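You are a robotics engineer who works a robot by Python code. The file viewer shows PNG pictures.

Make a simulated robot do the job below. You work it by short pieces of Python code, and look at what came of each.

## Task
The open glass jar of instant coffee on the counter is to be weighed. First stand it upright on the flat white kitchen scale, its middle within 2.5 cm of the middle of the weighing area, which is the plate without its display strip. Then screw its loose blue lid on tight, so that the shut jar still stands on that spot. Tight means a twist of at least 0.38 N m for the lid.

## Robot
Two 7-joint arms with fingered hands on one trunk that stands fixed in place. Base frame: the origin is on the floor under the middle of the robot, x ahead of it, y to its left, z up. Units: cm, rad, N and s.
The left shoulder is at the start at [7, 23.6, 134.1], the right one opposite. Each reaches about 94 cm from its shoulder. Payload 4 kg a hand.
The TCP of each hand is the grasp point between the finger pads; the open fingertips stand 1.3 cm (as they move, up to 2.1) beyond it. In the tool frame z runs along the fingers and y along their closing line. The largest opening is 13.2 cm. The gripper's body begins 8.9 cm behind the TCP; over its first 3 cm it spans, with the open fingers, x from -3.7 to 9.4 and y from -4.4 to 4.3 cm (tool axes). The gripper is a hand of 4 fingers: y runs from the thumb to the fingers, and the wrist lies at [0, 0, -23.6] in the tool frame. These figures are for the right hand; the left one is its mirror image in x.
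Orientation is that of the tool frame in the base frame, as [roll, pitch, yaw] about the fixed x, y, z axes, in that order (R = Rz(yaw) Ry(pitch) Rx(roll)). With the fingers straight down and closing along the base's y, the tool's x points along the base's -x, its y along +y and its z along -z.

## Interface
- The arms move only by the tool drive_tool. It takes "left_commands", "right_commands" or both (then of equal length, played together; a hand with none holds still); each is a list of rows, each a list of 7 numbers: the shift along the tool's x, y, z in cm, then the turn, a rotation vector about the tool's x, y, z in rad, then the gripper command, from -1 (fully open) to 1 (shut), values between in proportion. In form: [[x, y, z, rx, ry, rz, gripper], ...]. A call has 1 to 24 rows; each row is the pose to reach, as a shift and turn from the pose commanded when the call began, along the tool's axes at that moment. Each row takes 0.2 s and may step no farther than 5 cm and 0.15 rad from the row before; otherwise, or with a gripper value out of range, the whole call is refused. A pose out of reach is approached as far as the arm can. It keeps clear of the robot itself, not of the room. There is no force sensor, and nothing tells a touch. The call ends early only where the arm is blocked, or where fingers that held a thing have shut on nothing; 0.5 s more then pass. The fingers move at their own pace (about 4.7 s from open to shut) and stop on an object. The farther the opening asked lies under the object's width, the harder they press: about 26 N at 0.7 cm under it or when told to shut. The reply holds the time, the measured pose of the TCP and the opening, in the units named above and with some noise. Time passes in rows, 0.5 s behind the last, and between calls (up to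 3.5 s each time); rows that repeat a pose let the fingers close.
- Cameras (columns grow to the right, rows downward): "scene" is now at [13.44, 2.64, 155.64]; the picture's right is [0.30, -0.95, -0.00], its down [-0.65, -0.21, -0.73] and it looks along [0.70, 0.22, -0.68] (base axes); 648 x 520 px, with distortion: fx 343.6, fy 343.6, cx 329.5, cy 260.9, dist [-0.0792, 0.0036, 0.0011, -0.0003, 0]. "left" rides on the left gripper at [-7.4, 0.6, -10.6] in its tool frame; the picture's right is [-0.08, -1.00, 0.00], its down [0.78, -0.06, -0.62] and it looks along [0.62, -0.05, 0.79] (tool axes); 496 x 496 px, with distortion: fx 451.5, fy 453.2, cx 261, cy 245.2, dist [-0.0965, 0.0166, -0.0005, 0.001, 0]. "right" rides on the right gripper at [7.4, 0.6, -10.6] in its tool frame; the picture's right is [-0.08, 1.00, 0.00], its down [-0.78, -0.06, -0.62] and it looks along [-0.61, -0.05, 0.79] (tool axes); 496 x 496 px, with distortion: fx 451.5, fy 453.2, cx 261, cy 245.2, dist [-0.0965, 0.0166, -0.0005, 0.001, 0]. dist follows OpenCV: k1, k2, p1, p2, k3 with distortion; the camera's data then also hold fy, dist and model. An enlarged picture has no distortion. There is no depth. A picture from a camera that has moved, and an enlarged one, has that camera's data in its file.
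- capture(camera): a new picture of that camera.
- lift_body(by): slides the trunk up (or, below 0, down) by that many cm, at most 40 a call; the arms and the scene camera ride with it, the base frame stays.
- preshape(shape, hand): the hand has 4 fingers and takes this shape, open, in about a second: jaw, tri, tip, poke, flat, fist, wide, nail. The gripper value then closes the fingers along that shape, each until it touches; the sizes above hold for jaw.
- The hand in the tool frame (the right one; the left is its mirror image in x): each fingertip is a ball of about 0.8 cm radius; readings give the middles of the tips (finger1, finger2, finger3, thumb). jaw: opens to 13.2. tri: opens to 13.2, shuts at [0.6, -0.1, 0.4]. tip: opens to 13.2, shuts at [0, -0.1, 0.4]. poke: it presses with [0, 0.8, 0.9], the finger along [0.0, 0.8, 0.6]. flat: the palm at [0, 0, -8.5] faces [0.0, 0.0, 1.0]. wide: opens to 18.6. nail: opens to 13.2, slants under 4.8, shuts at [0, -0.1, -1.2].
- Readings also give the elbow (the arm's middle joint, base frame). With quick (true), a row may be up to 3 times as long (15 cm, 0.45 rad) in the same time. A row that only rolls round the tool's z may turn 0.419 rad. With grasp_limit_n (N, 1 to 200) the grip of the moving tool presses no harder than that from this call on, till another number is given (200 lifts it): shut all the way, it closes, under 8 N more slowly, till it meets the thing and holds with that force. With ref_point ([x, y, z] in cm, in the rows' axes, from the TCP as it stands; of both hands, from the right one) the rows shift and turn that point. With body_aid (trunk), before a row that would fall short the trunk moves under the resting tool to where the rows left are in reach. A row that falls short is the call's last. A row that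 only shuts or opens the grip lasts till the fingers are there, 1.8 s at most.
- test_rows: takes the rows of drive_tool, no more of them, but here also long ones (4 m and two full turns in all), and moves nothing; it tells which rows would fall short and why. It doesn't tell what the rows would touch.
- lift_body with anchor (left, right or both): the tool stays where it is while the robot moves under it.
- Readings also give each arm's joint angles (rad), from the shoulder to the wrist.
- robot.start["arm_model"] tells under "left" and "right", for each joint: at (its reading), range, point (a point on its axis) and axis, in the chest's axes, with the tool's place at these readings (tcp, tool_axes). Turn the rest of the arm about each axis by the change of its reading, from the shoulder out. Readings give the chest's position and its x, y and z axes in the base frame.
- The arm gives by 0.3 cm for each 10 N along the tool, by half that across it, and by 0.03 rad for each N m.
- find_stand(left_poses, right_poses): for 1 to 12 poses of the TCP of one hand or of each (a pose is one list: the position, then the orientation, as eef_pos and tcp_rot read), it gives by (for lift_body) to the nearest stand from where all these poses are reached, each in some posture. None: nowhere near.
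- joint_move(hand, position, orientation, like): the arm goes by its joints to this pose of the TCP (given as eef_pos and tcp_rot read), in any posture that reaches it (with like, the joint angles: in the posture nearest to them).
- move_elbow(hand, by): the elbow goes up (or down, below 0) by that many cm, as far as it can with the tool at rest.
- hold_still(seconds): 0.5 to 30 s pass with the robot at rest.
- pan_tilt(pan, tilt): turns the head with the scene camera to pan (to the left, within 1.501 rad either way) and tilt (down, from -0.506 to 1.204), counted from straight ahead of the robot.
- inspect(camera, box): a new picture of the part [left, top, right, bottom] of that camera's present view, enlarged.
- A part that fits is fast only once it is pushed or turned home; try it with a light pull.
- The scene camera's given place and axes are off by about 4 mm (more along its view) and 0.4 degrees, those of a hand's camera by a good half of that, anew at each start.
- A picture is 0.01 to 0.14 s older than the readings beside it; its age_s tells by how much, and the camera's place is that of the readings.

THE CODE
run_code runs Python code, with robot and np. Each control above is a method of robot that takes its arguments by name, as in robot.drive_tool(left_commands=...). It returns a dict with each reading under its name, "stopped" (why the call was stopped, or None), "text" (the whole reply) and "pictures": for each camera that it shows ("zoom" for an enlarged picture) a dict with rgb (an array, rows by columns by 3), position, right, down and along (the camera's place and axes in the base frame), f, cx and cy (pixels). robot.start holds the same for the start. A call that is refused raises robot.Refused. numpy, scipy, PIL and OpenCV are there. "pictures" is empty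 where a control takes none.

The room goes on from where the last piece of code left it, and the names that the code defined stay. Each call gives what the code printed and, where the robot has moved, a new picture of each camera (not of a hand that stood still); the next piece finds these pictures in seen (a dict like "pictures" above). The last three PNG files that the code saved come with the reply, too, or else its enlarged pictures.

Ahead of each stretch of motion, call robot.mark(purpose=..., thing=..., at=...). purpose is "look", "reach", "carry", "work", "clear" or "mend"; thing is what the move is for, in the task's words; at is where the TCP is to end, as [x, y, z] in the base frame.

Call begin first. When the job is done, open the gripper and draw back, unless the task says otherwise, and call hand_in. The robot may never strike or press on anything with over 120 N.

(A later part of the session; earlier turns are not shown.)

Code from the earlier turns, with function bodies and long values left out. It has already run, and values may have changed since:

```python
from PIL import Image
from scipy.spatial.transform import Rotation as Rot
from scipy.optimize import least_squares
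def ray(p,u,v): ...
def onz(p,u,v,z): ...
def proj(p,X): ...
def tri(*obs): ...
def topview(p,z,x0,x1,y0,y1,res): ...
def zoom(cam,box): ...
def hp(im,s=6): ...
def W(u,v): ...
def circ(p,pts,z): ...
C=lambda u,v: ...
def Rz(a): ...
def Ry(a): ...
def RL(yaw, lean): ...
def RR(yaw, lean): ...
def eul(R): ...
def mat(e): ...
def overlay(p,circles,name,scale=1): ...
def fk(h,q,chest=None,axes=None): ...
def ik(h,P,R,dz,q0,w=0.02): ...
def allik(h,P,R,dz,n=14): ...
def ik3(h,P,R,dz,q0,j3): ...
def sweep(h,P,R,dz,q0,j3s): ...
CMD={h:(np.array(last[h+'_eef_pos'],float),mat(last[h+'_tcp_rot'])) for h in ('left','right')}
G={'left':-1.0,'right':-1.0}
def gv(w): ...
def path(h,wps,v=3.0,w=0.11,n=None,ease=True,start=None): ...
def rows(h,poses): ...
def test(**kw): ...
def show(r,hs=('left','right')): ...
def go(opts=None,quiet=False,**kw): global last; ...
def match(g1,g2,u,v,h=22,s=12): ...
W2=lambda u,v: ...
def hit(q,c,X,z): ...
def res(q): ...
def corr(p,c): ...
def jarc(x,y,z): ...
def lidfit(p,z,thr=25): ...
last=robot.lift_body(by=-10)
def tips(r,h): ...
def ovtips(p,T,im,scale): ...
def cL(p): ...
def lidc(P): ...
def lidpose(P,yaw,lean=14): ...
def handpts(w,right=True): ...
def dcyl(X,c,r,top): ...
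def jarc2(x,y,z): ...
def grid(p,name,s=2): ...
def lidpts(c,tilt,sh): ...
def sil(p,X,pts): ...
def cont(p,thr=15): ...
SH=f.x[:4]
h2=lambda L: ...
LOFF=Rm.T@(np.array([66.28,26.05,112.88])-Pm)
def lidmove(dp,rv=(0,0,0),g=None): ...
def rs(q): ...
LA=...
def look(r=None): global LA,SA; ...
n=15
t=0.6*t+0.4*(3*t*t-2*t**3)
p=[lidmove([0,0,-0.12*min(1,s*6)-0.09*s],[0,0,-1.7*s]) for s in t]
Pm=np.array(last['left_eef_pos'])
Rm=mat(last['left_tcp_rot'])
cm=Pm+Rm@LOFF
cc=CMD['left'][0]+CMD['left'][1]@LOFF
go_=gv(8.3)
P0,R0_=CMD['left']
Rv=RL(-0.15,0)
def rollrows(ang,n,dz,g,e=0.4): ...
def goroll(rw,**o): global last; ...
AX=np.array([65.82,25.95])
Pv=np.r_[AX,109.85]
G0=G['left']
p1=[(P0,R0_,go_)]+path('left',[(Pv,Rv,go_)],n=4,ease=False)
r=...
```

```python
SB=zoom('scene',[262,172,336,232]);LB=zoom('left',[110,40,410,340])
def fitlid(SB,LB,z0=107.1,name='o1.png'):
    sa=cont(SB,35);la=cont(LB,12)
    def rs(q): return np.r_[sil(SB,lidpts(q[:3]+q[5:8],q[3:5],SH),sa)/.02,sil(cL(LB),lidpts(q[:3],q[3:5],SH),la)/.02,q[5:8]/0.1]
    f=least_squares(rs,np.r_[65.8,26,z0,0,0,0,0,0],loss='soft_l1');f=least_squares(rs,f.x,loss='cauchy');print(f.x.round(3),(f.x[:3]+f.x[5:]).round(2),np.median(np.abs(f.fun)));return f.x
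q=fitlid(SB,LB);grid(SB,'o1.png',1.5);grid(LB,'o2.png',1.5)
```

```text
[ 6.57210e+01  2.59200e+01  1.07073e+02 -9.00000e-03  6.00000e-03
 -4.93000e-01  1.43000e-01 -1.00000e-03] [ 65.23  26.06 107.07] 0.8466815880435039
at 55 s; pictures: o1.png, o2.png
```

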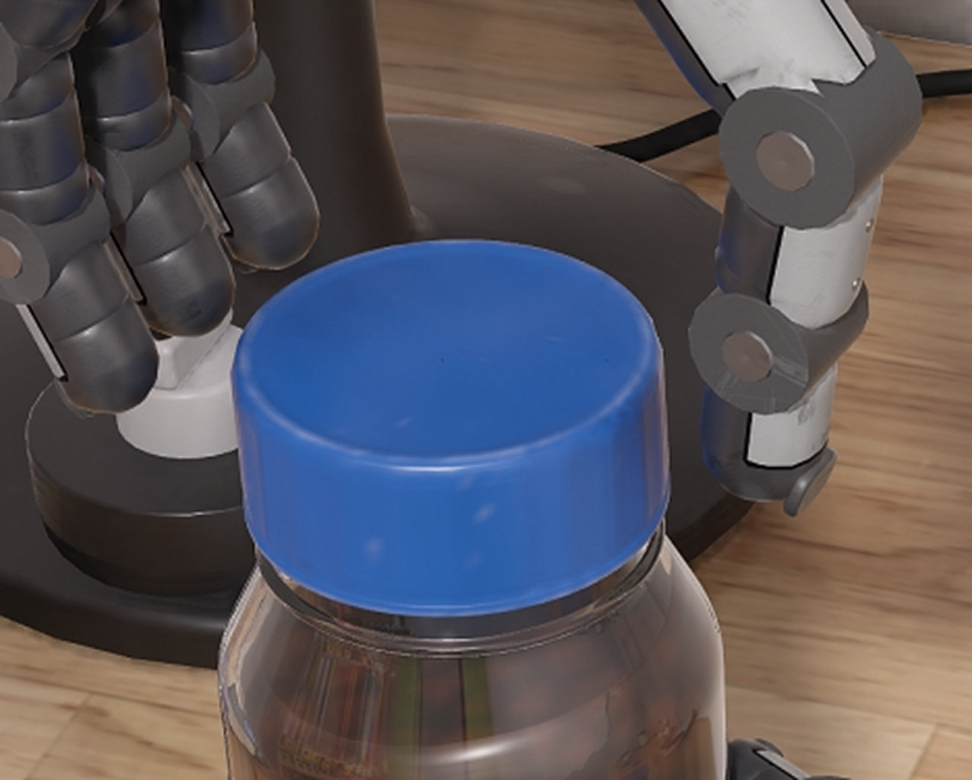

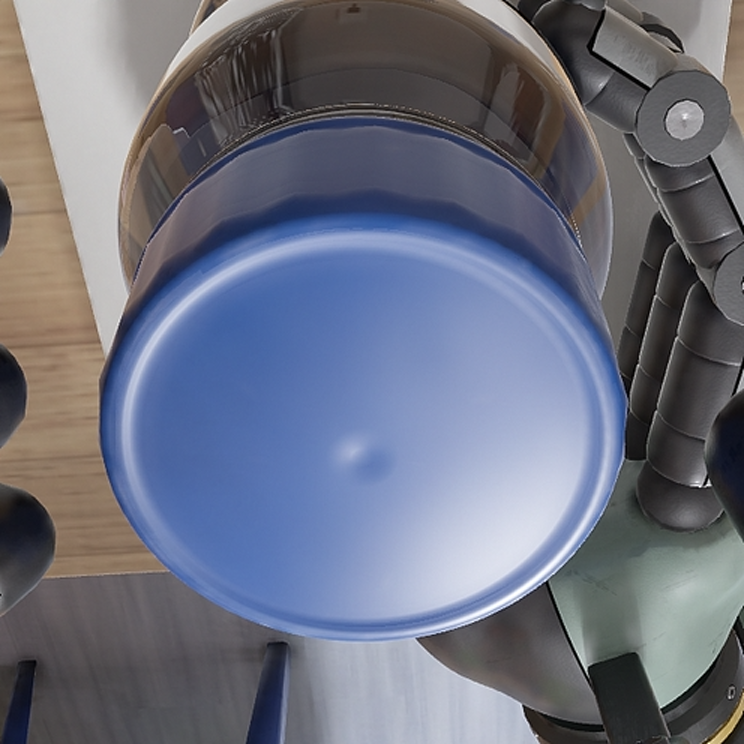

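```python
d=CMD['left'][1].T@np.array([-0.27,0.05,-0.45]);d=[float(x) for x in d]
rw=rollrows(-5.2,15,0,go_,e=0.35)+[d+[0,0,-5.33,go_],d+[0,0,-5.33,gv(4.0)]]
r=robot.test_rows(left_commands=rw);print(r['text'])
if r['text'].startswith('every'):
    r=goroll(rw,grasp_limit_n=26);print(r['left_fingertips']);look()
```

```text
every row is in reach
left fingertips at the last pose, as now bent (base frame): [[71.0, 26.2, 108.8], [70.0, 28.3, 108.8], [68.9, 30.3, 108.8], [61.0, 23.8, 108.9]]
t 60.4 stopped None chest [0.51, 0.2, 124.06]
left [ 65.66  26.03 109.34] dP [ 0.11  0.03 -0.06] dR [-0.0047  0.0028 -0.0024] w 5.37 q [2.162, 0.325, -2.337, 1.084, -1.365, 0.745, 2.655] elb [36.08, 32.75, 141.05]
right [65.65 25.81 98.4 ] dP [-0.08 -0.02  0.19] dR [-0.0005  0.002   0.0041] w 6.66 q [1.089, -0.136, -1.827, 1.262, 0.754, -0.97, 2.574] elb [36.78, -15.9, 107.55]
[[-2.29, 3.02, 0.55], [-0.04, 3.93, 0.51], [2.25, 3.15, 0.51], [-0.01, -3.65, 0.3]]
at 60 s; pictures: scene, left, o1.png, o2.png
```

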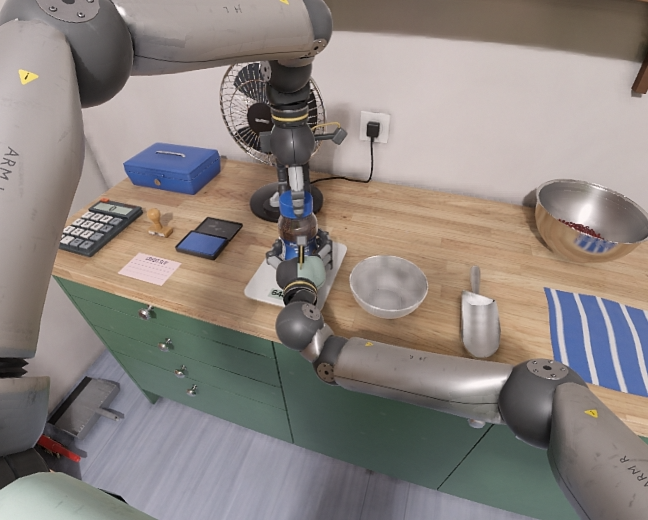

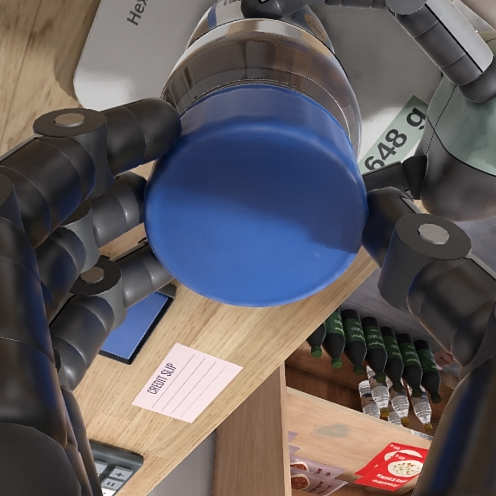

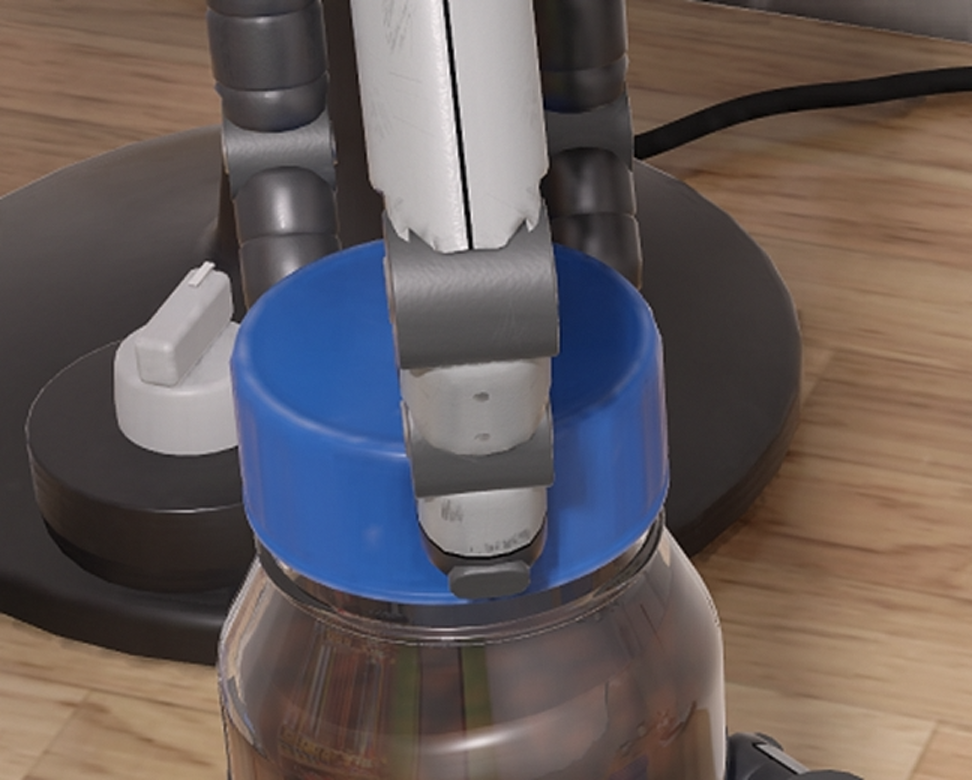

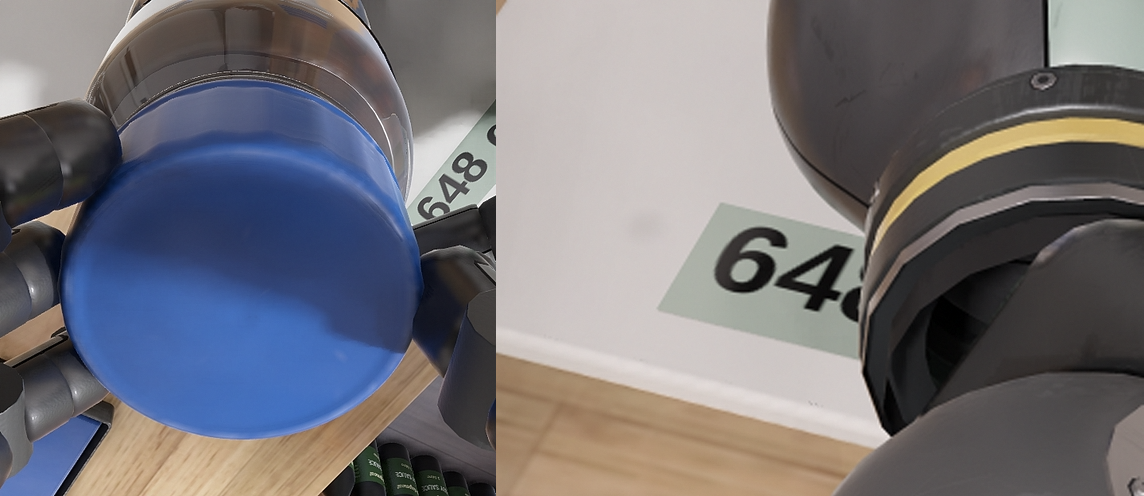

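```python
RB=robot.capture(camera='right')['pictures']['right'];LB0=LA
def twist():
    RA=robot.capture(camera='right')['pictures']['right'];g0,g1=hp(RB['rgb'],8),hp(RA['rgb'],8)
    for nm,(u,v,h,s) in dict(label=(262,296,40,120),cable=(448,28,16,11),pad=(24,160,14,10)).items():
        m=match(g0,g1,u,v,h,s);print(nm,round(m[0],2),round(float(m[1]-u),1),round(float(m[2]-v),1),end=' | ')
    print();Image.fromarray(np.hstack([RB['rgb'],RA['rgb']])).save('o3.png')
robot.mark(purpose='work',thing='blue lid',at=[65.6,26.0,108.9])
r=goroll(rollrows(2.8,12,0.24,G['left']));print(r['left_fingertips']);look();twist()
```

```text
t 63.2 stopped None chest [0.48, 0.16, 123.94]
left [ 65.53  26.06 109.19] dP [-0.02  0.06  0.03] dR [-0.0012  0.0011  0.0086] w 5.37 q [2.224, 0.297, -2.473, 1.154, -1.211, 0.829, -0.033] elb [35.3, 31.98, 142.56]
right [65.65 25.51 98.42] dP [-0.08 -0.32  0.21] dR [ 0.0052  0.005  -0.0103] w 6.66 q [1.089, -0.14, -1.829, 1.258, 0.766, -0.979, 2.574] elb [36.51, -15.7, 107.92]
[[-2.29, 3.02, 0.55], [-0.04, 3.93, 0.51], [2.25, 3.15, 0.51], [-0.01, -3.65, 0.3]]
label 0.97 -1.0 2.2 | cable 1.0 -6.1 -1.1 | pad 0.99 -4.0 2.9 |
at 63 s; pictures: scene, right, left, o1.png, o2.png, o3.png
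```

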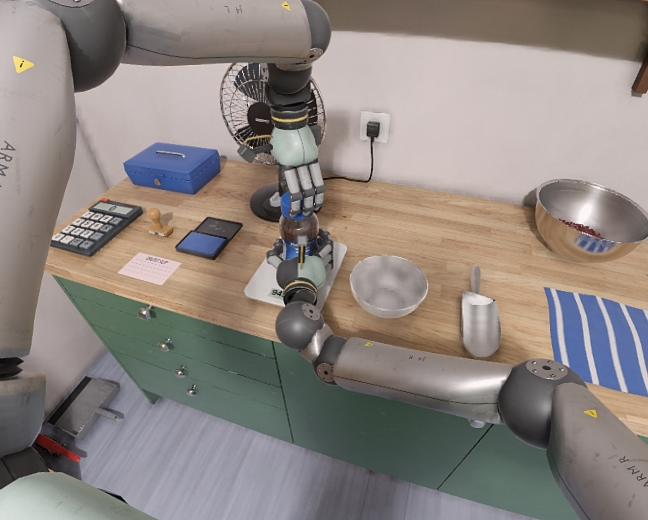

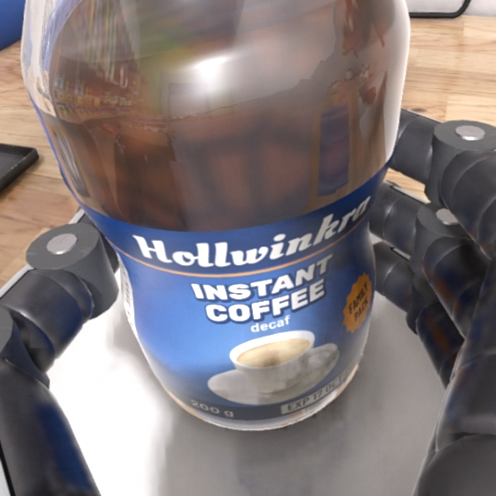

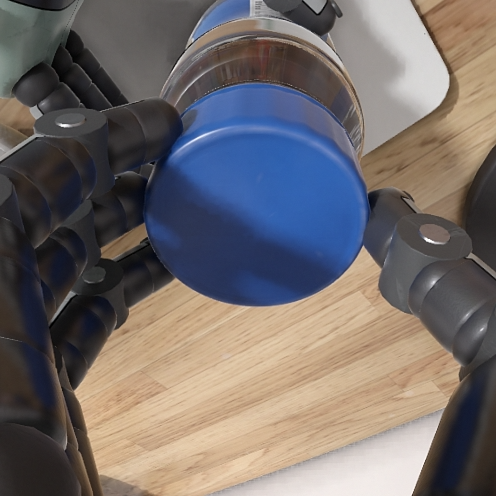

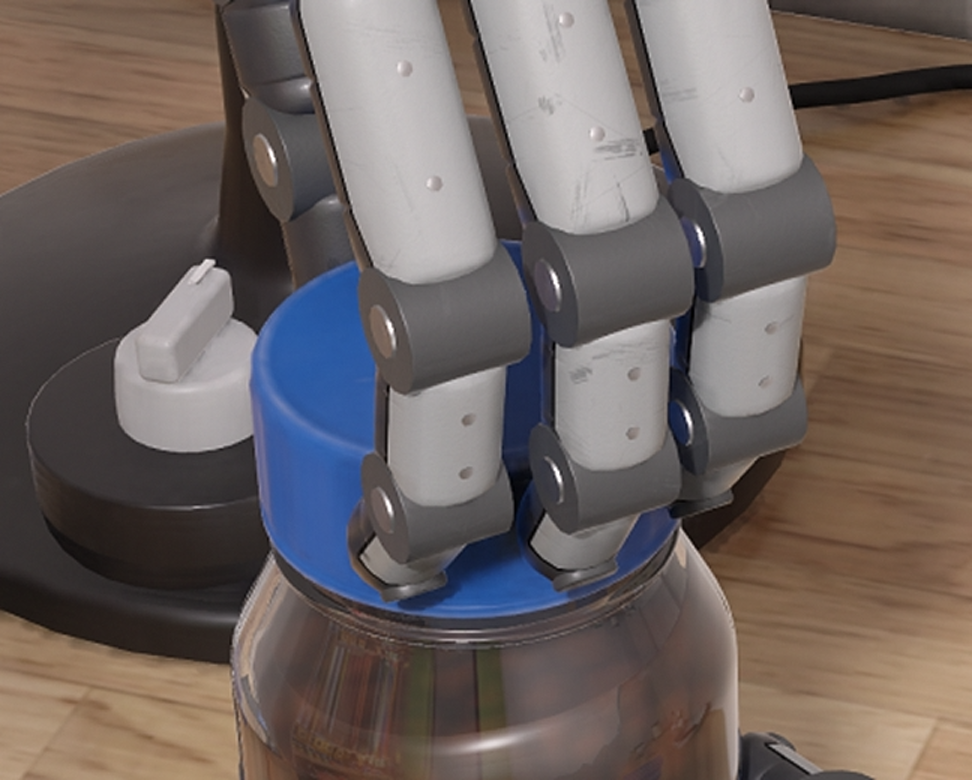

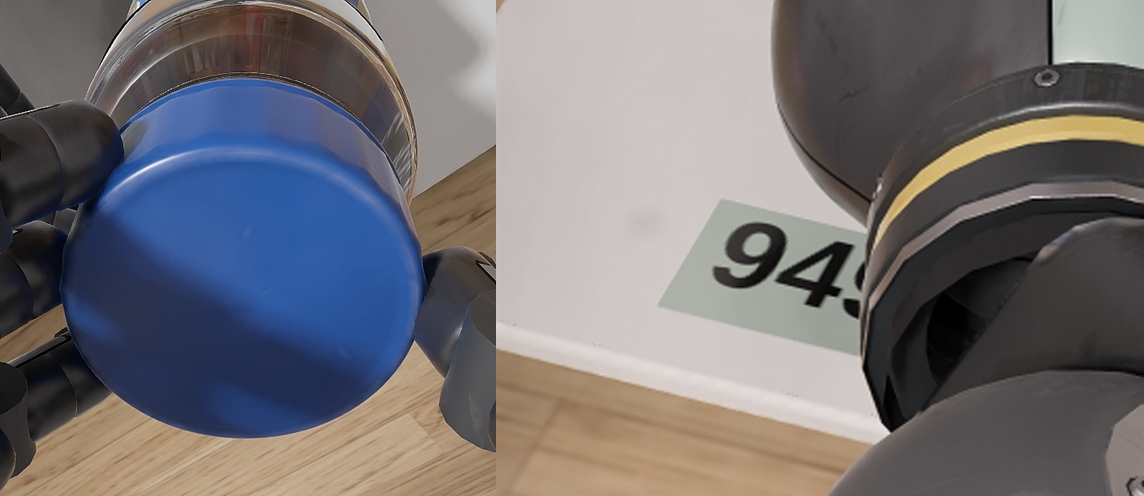

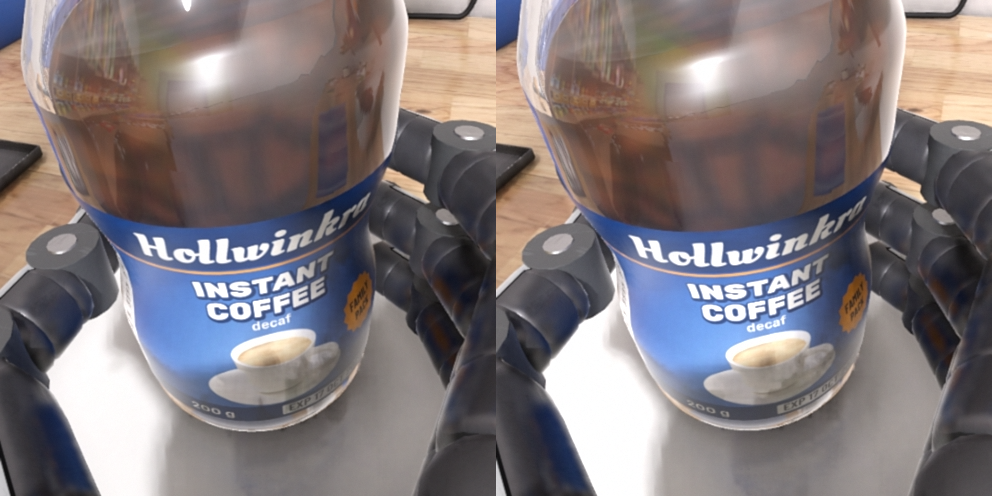

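```python
r=goroll(rollrows(0.55,5,0.02,G['left']));print(r['left_fingertips'],r['right_fingertips']);look();twist()
```

```text
t 64.7 stopped None chest [0.47, 0.14, 124.01]
left [ 65.28  26.06 109.13] dP [-0.27  0.06 -0.01] dR [-0.0005  0.0057  0.0286] w 5.39 q [2.232, 0.291, -2.494, 1.168, -1.19, 0.843, -0.546] elb [35.02, 31.66, 143.0]
right [65.91 25.73 98.48] dP [ 0.18 -0.1   0.27] dR [ 0.0013  0.0016 -0.031 ] w 6.51 q [1.087, -0.159, -1.834, 1.234, 0.777, -0.997, 2.569] elb [36.58, -15.04, 107.74]
[[-2.29, 3.02, 0.55], [-0.04, 3.93, 0.51], [2.25, 3.15, 0.51], [-0.01, -3.65, 0.3]] [[2.28, 3.71, 0.49], [-0.04, 3.67, 0.47], [-2.29, 4.02, 0.51], [0.0, -4.48, 0.38]]
label 0.47 -9.7 25.4 | cable 0.93 -11.0 -1.0 | pad 0.92 -10.0 7.0 |
at 65 s; pictures: scene, left, o1.png, o2.png, o3.png
```

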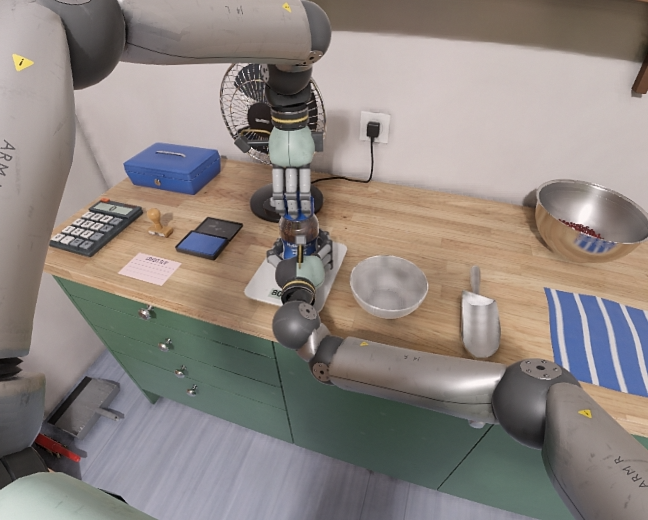

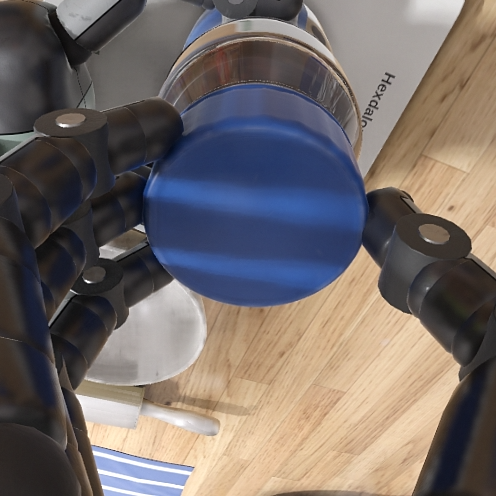

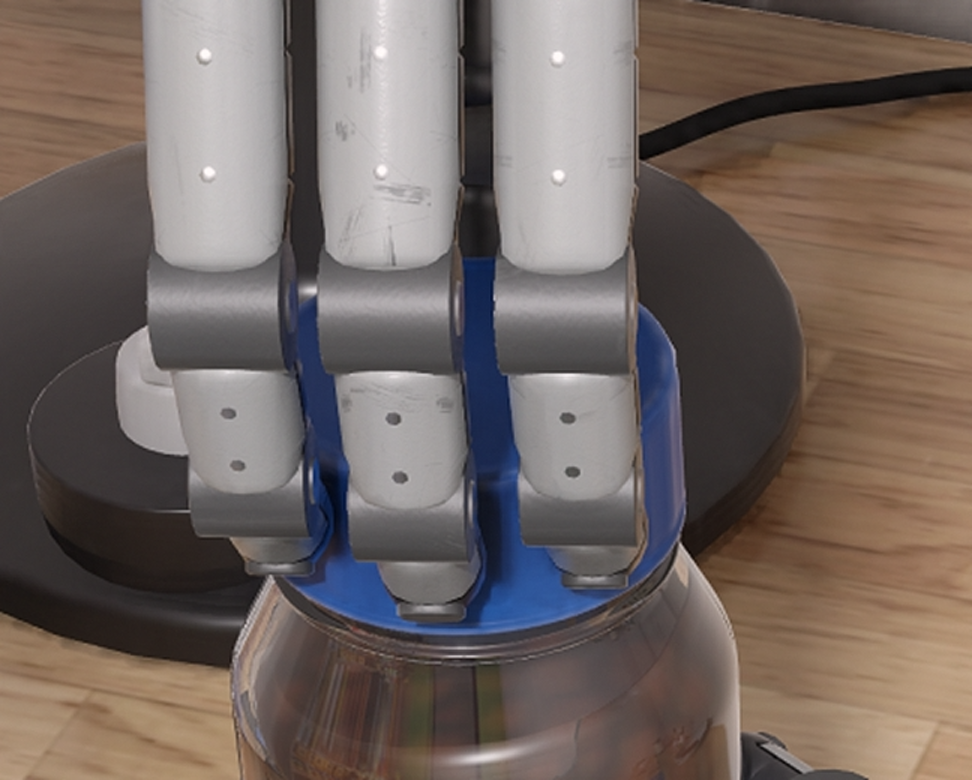

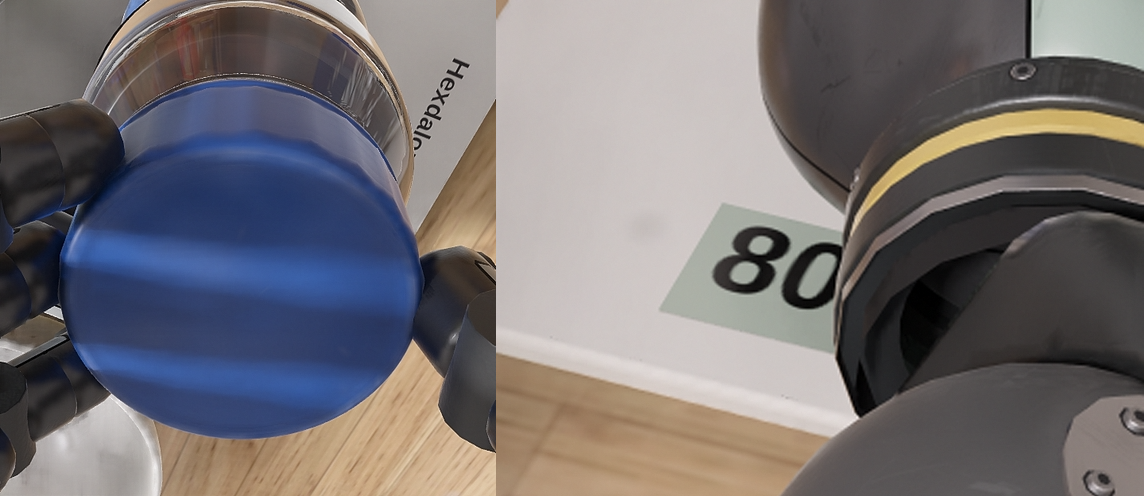

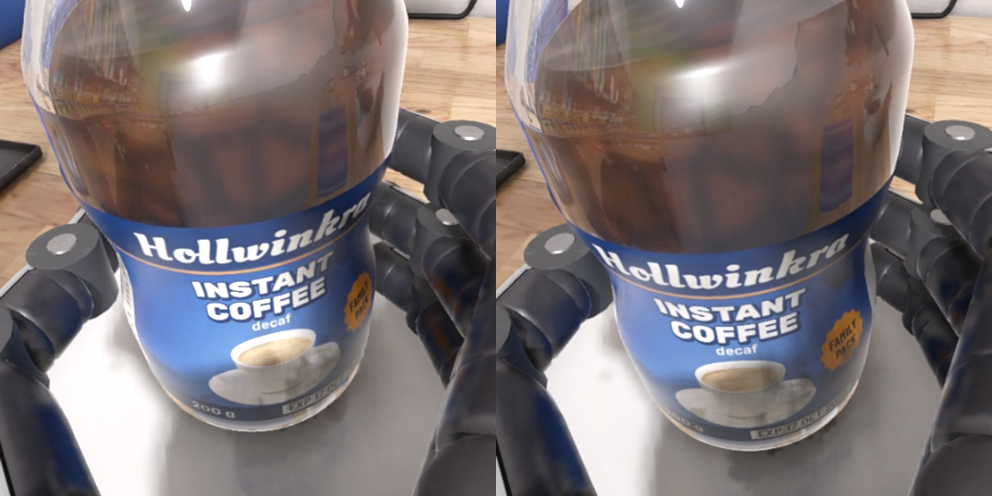

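```python
robot.mark(purpose='clear',thing='blue lid',at=[58,31,121])
P,R=CMD['left'];r=go(left=[(P,R,gv(9.0))]);show(r,['right'])
SB=zoom('scene',[262,172,336,232]);LB=zoom('left',[110,40,410,340]);grid(SB,'o1.png',1.5);grid(LB,'o2.png',1.5)
la=cont(LB,12)
f=least_squares(lambda q:sil(cL(LB),lidpts(q[:3],q[3:5],SH),la)/.02,[65.5,26,106.9,0,0],loss='soft_l1');print(f.x.round(3),np.median(abs(f.fun)))
```

```text
t 66.4 stopped None chest [0.51, 0.12, 124.02]
left [ 65.54  26.08 108.94] dP [-0.01  0.08 -0.2 ] dR [ 0.0011 -0.0003  0.0016] w 8.97 q [2.236, 0.297, -2.496, 1.175, -1.178, 0.836, -0.564] elb [35.08, 31.84, 142.92]
t 66.4 stopped None chest [0.51, 0.12, 124.02]
right [65.67 25.65 98.31] dP [-0.06 -0.18  0.1 ] dR [-0.0001  0.     -0.0011] w 6.44 q [1.089, -0.138, -1.831, 1.26, 0.759, -0.969, 2.574] elb [36.55, -15.54, 107.81]
[ 6.50630e+01  2.60660e+01  1.06853e+02 -3.00000e-03 -2.00000e-03] 0.6751311296528804
at 66 s; pictures: scene, left, o1.png, o2.png
```

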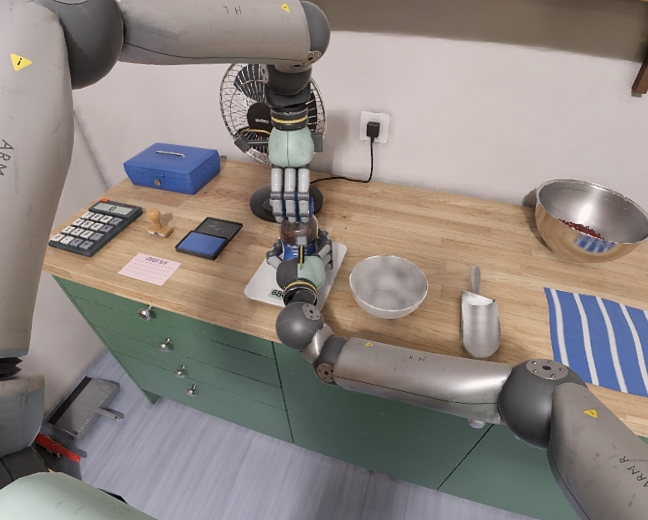

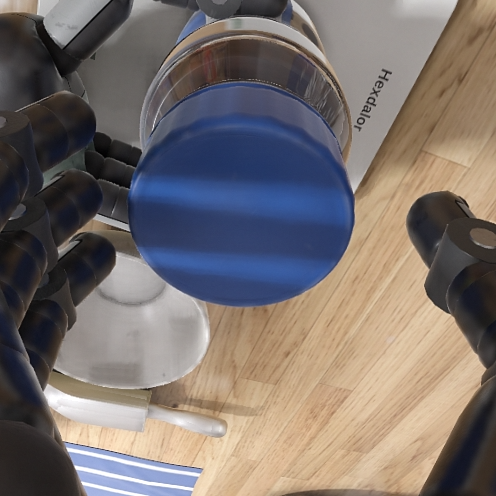

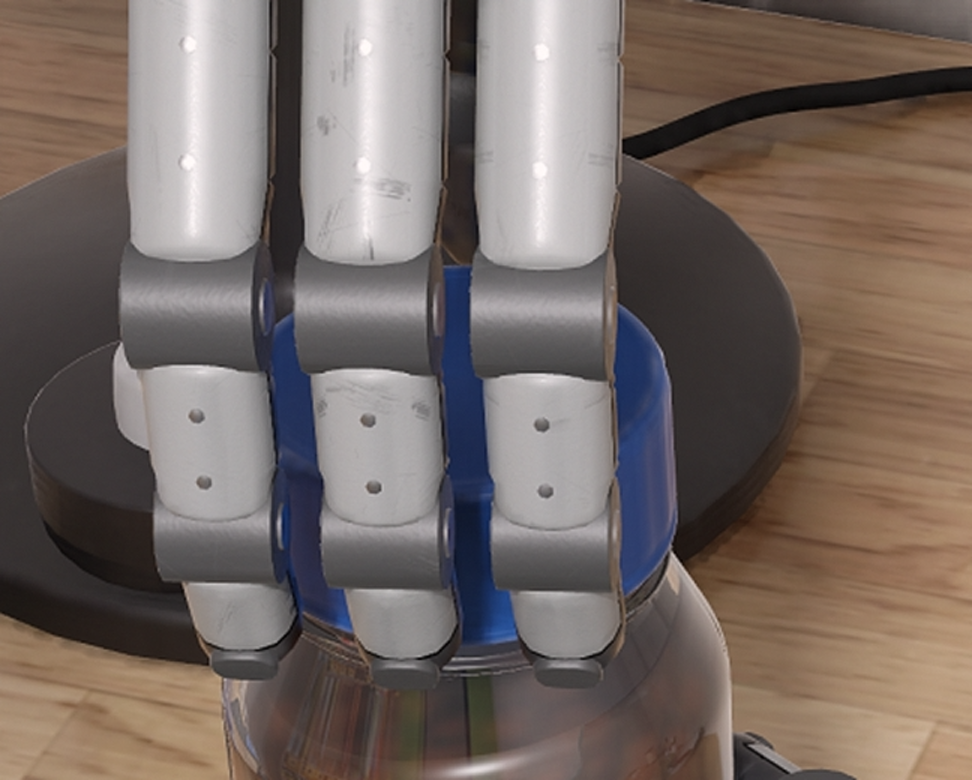

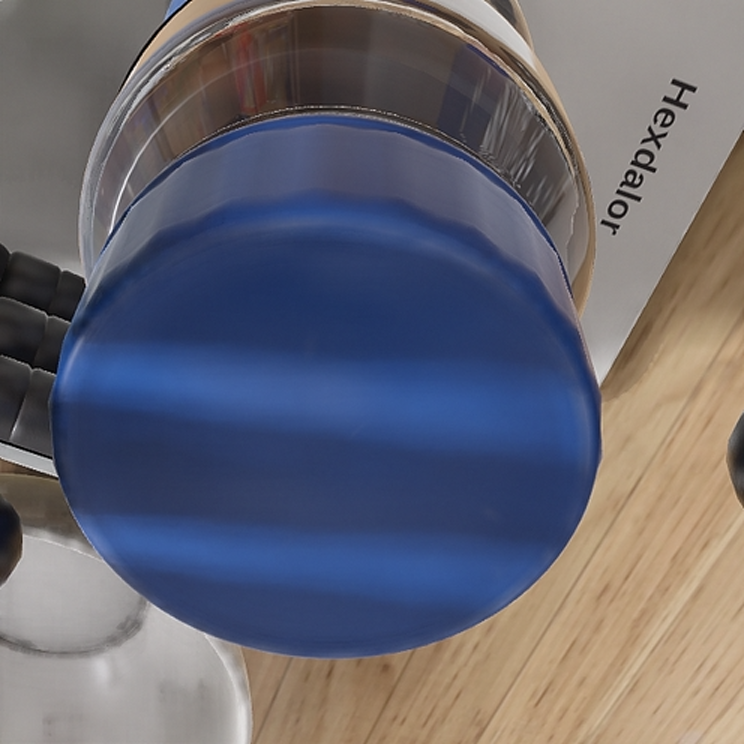

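```python
Pl,Rl_=CMD['left'];Pr,Rr_=CMD['right']
pl=[(Pl,Rl_,gv(9.0))]+path('left',[(Pl+[0,0,5],Rl_,gv(9.5)),(Pl+[-3,1.5,10],Rl_,gv(11)),(np.array([56,31,122]),Rl_,-1)],n=13)
g0=G['right'];G['right']=gv(10.4)
pr=[(Pr,Rr_,gv(10.4))]+path('right',[(Pr-5.5*Rr_[:,2]+[0,0,2.2],Rr_,gv(10.6)),(Pr-11*Rr_[:,2]+[0,0,4.2],Rr_,gv(11.3)),(Pr-15*Rr_[:,2]+[0,0,4.8],Rr_,gv(12.5))],n=13);G['right']=g0
print([dcyl(P+handpts(13.2*(1-g)/2)@R.T,(60.6,5.9),7.5,98) for P,R,g in pr])
r=test(left=pl,right=pr)
if r['text'].startswith('every'):
    robot.mark(purpose='clear',thing='shut jar of instant coffee on the scale',at=pr[-1][0].tolist())
    go(left=pl,right=pr)
    a=zoom('scene',[235,180,365,325]);RF=robot.capture(camera='right')['pictures']['right']
    overlay(a,[(66.1,25.95,92.75,2.5)],'o1.png',1.5);overlay(RF,jarc2(65.15,26.05,92.75),'o2.png',2)
    Image.fromarray(topview(RF,92.75,50,80,14,38,0.04)).save('tv.png')
```

```text
[np.float64(4.2), np.float64(3.8), np.float64(3.4), np.float64(3.0), np.float64(2.6), np.float64(2.2), np.float64(1.9), np.float64(2.0), np.float64(2.5), np.float64(3.0), np.float64(3.2), np.float64(3.4), np.float64(3.6), np.float64(3.7)]
every row is in reach
left fingertips at the last pose, as now bent (base frame): [[50.3, 31.9, 121.4], [50.8, 29.7, 121.4], [51.5, 27.5, 121.4], [61.2, 32.5, 121.6]]
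right fingertips at the last pose, as now bent (base frame): [[53.7, 17.4, 106.9], [53.5, 17.3, 104.6], [53.4, 16.9, 102.3], [50.5, 24.9, 104.6]]
t 71.1 stopped None chest [0.43, 0.26, 124.11]
left [ 56.11  31.22 121.67] dP [ 0.11  0.22 -0.33] dR [ 0.0011 -0.0003  0.0016] w 13.11 q [2.601, 0.424, -2.552, 1.407, -1.393, 0.937, -0.714] elb [26.16, 36.3, 150.57]
right [ 51.91  20.44 104.85] dP [ 0.11 -0.04  0.27] dR [-0.002   0.0025 -0.0001] w 12.38 q [1.758, -0.377, -2.48, 1.817, 1.431, -1.738, 2.709] elb [38.47, -8.93, 127.48]
at 71 s; pictures: scene, right, left, o1.png, o2.png, tv.png
```

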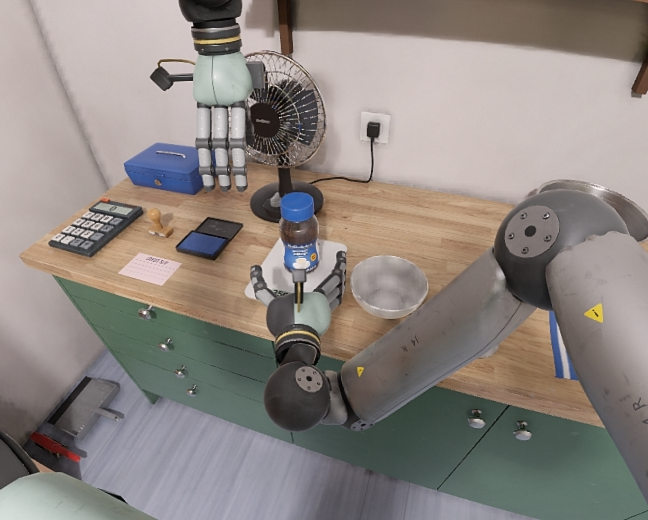

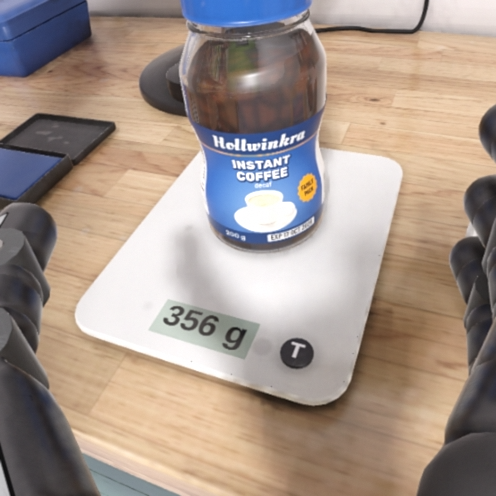

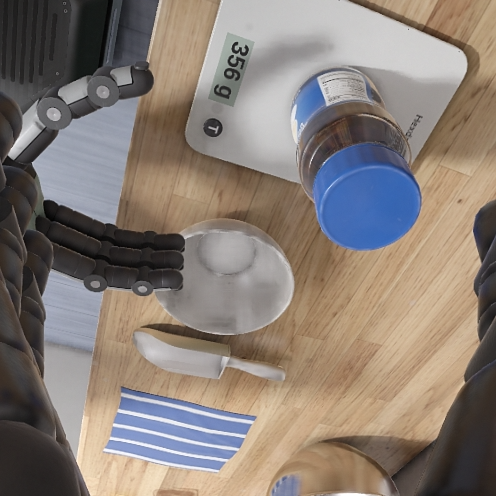

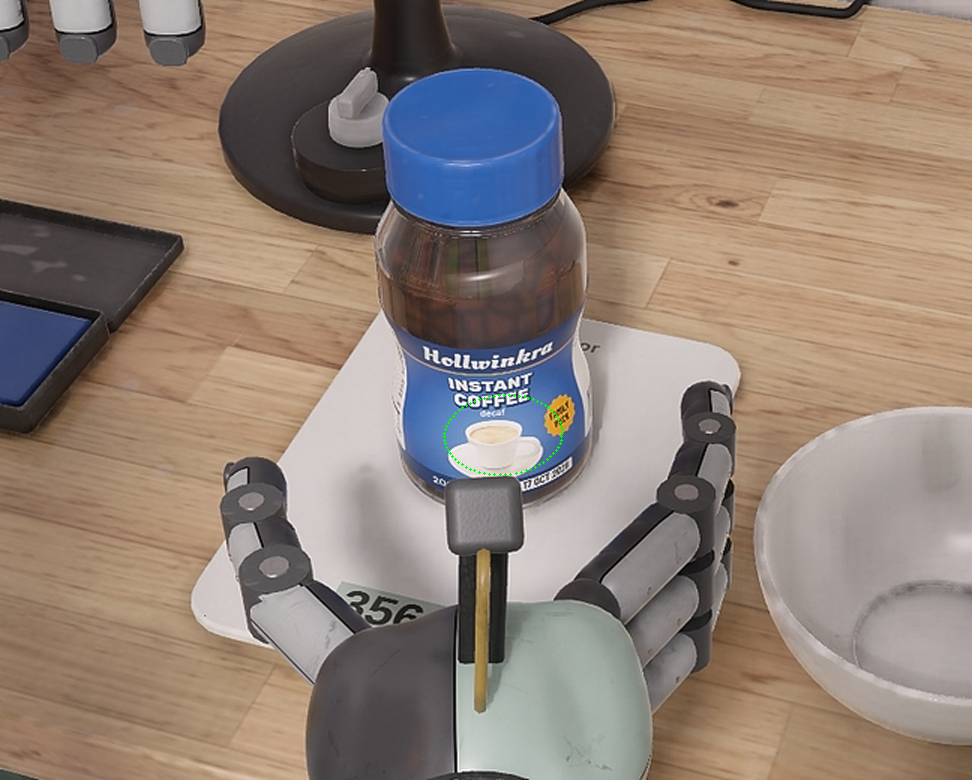

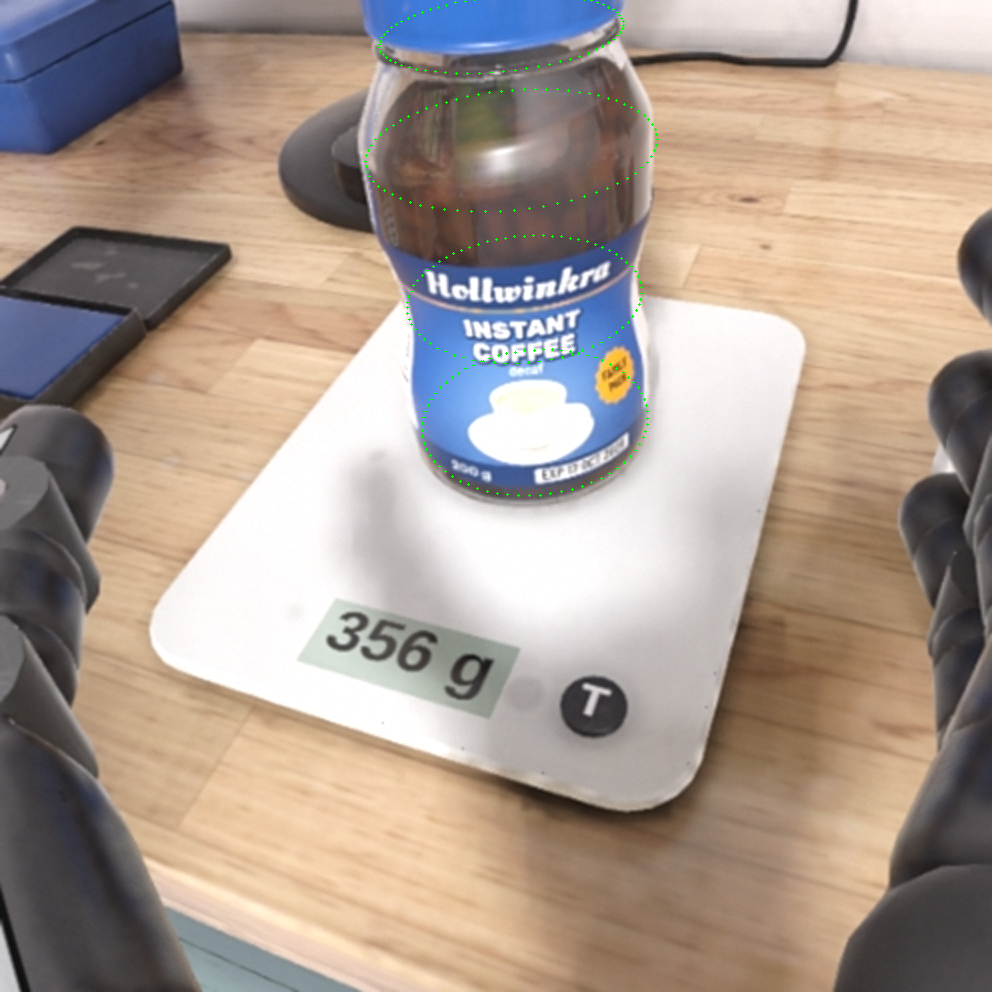

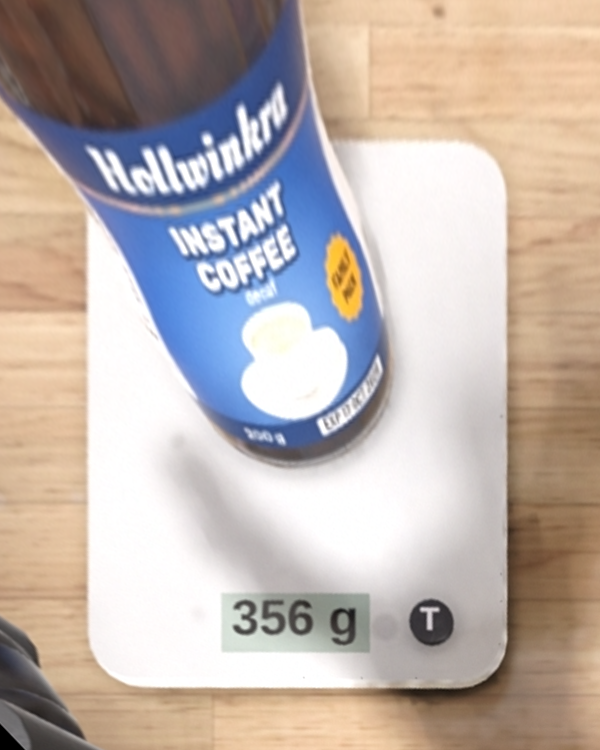

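Request:
hand_in()

```text
Handed in.
```

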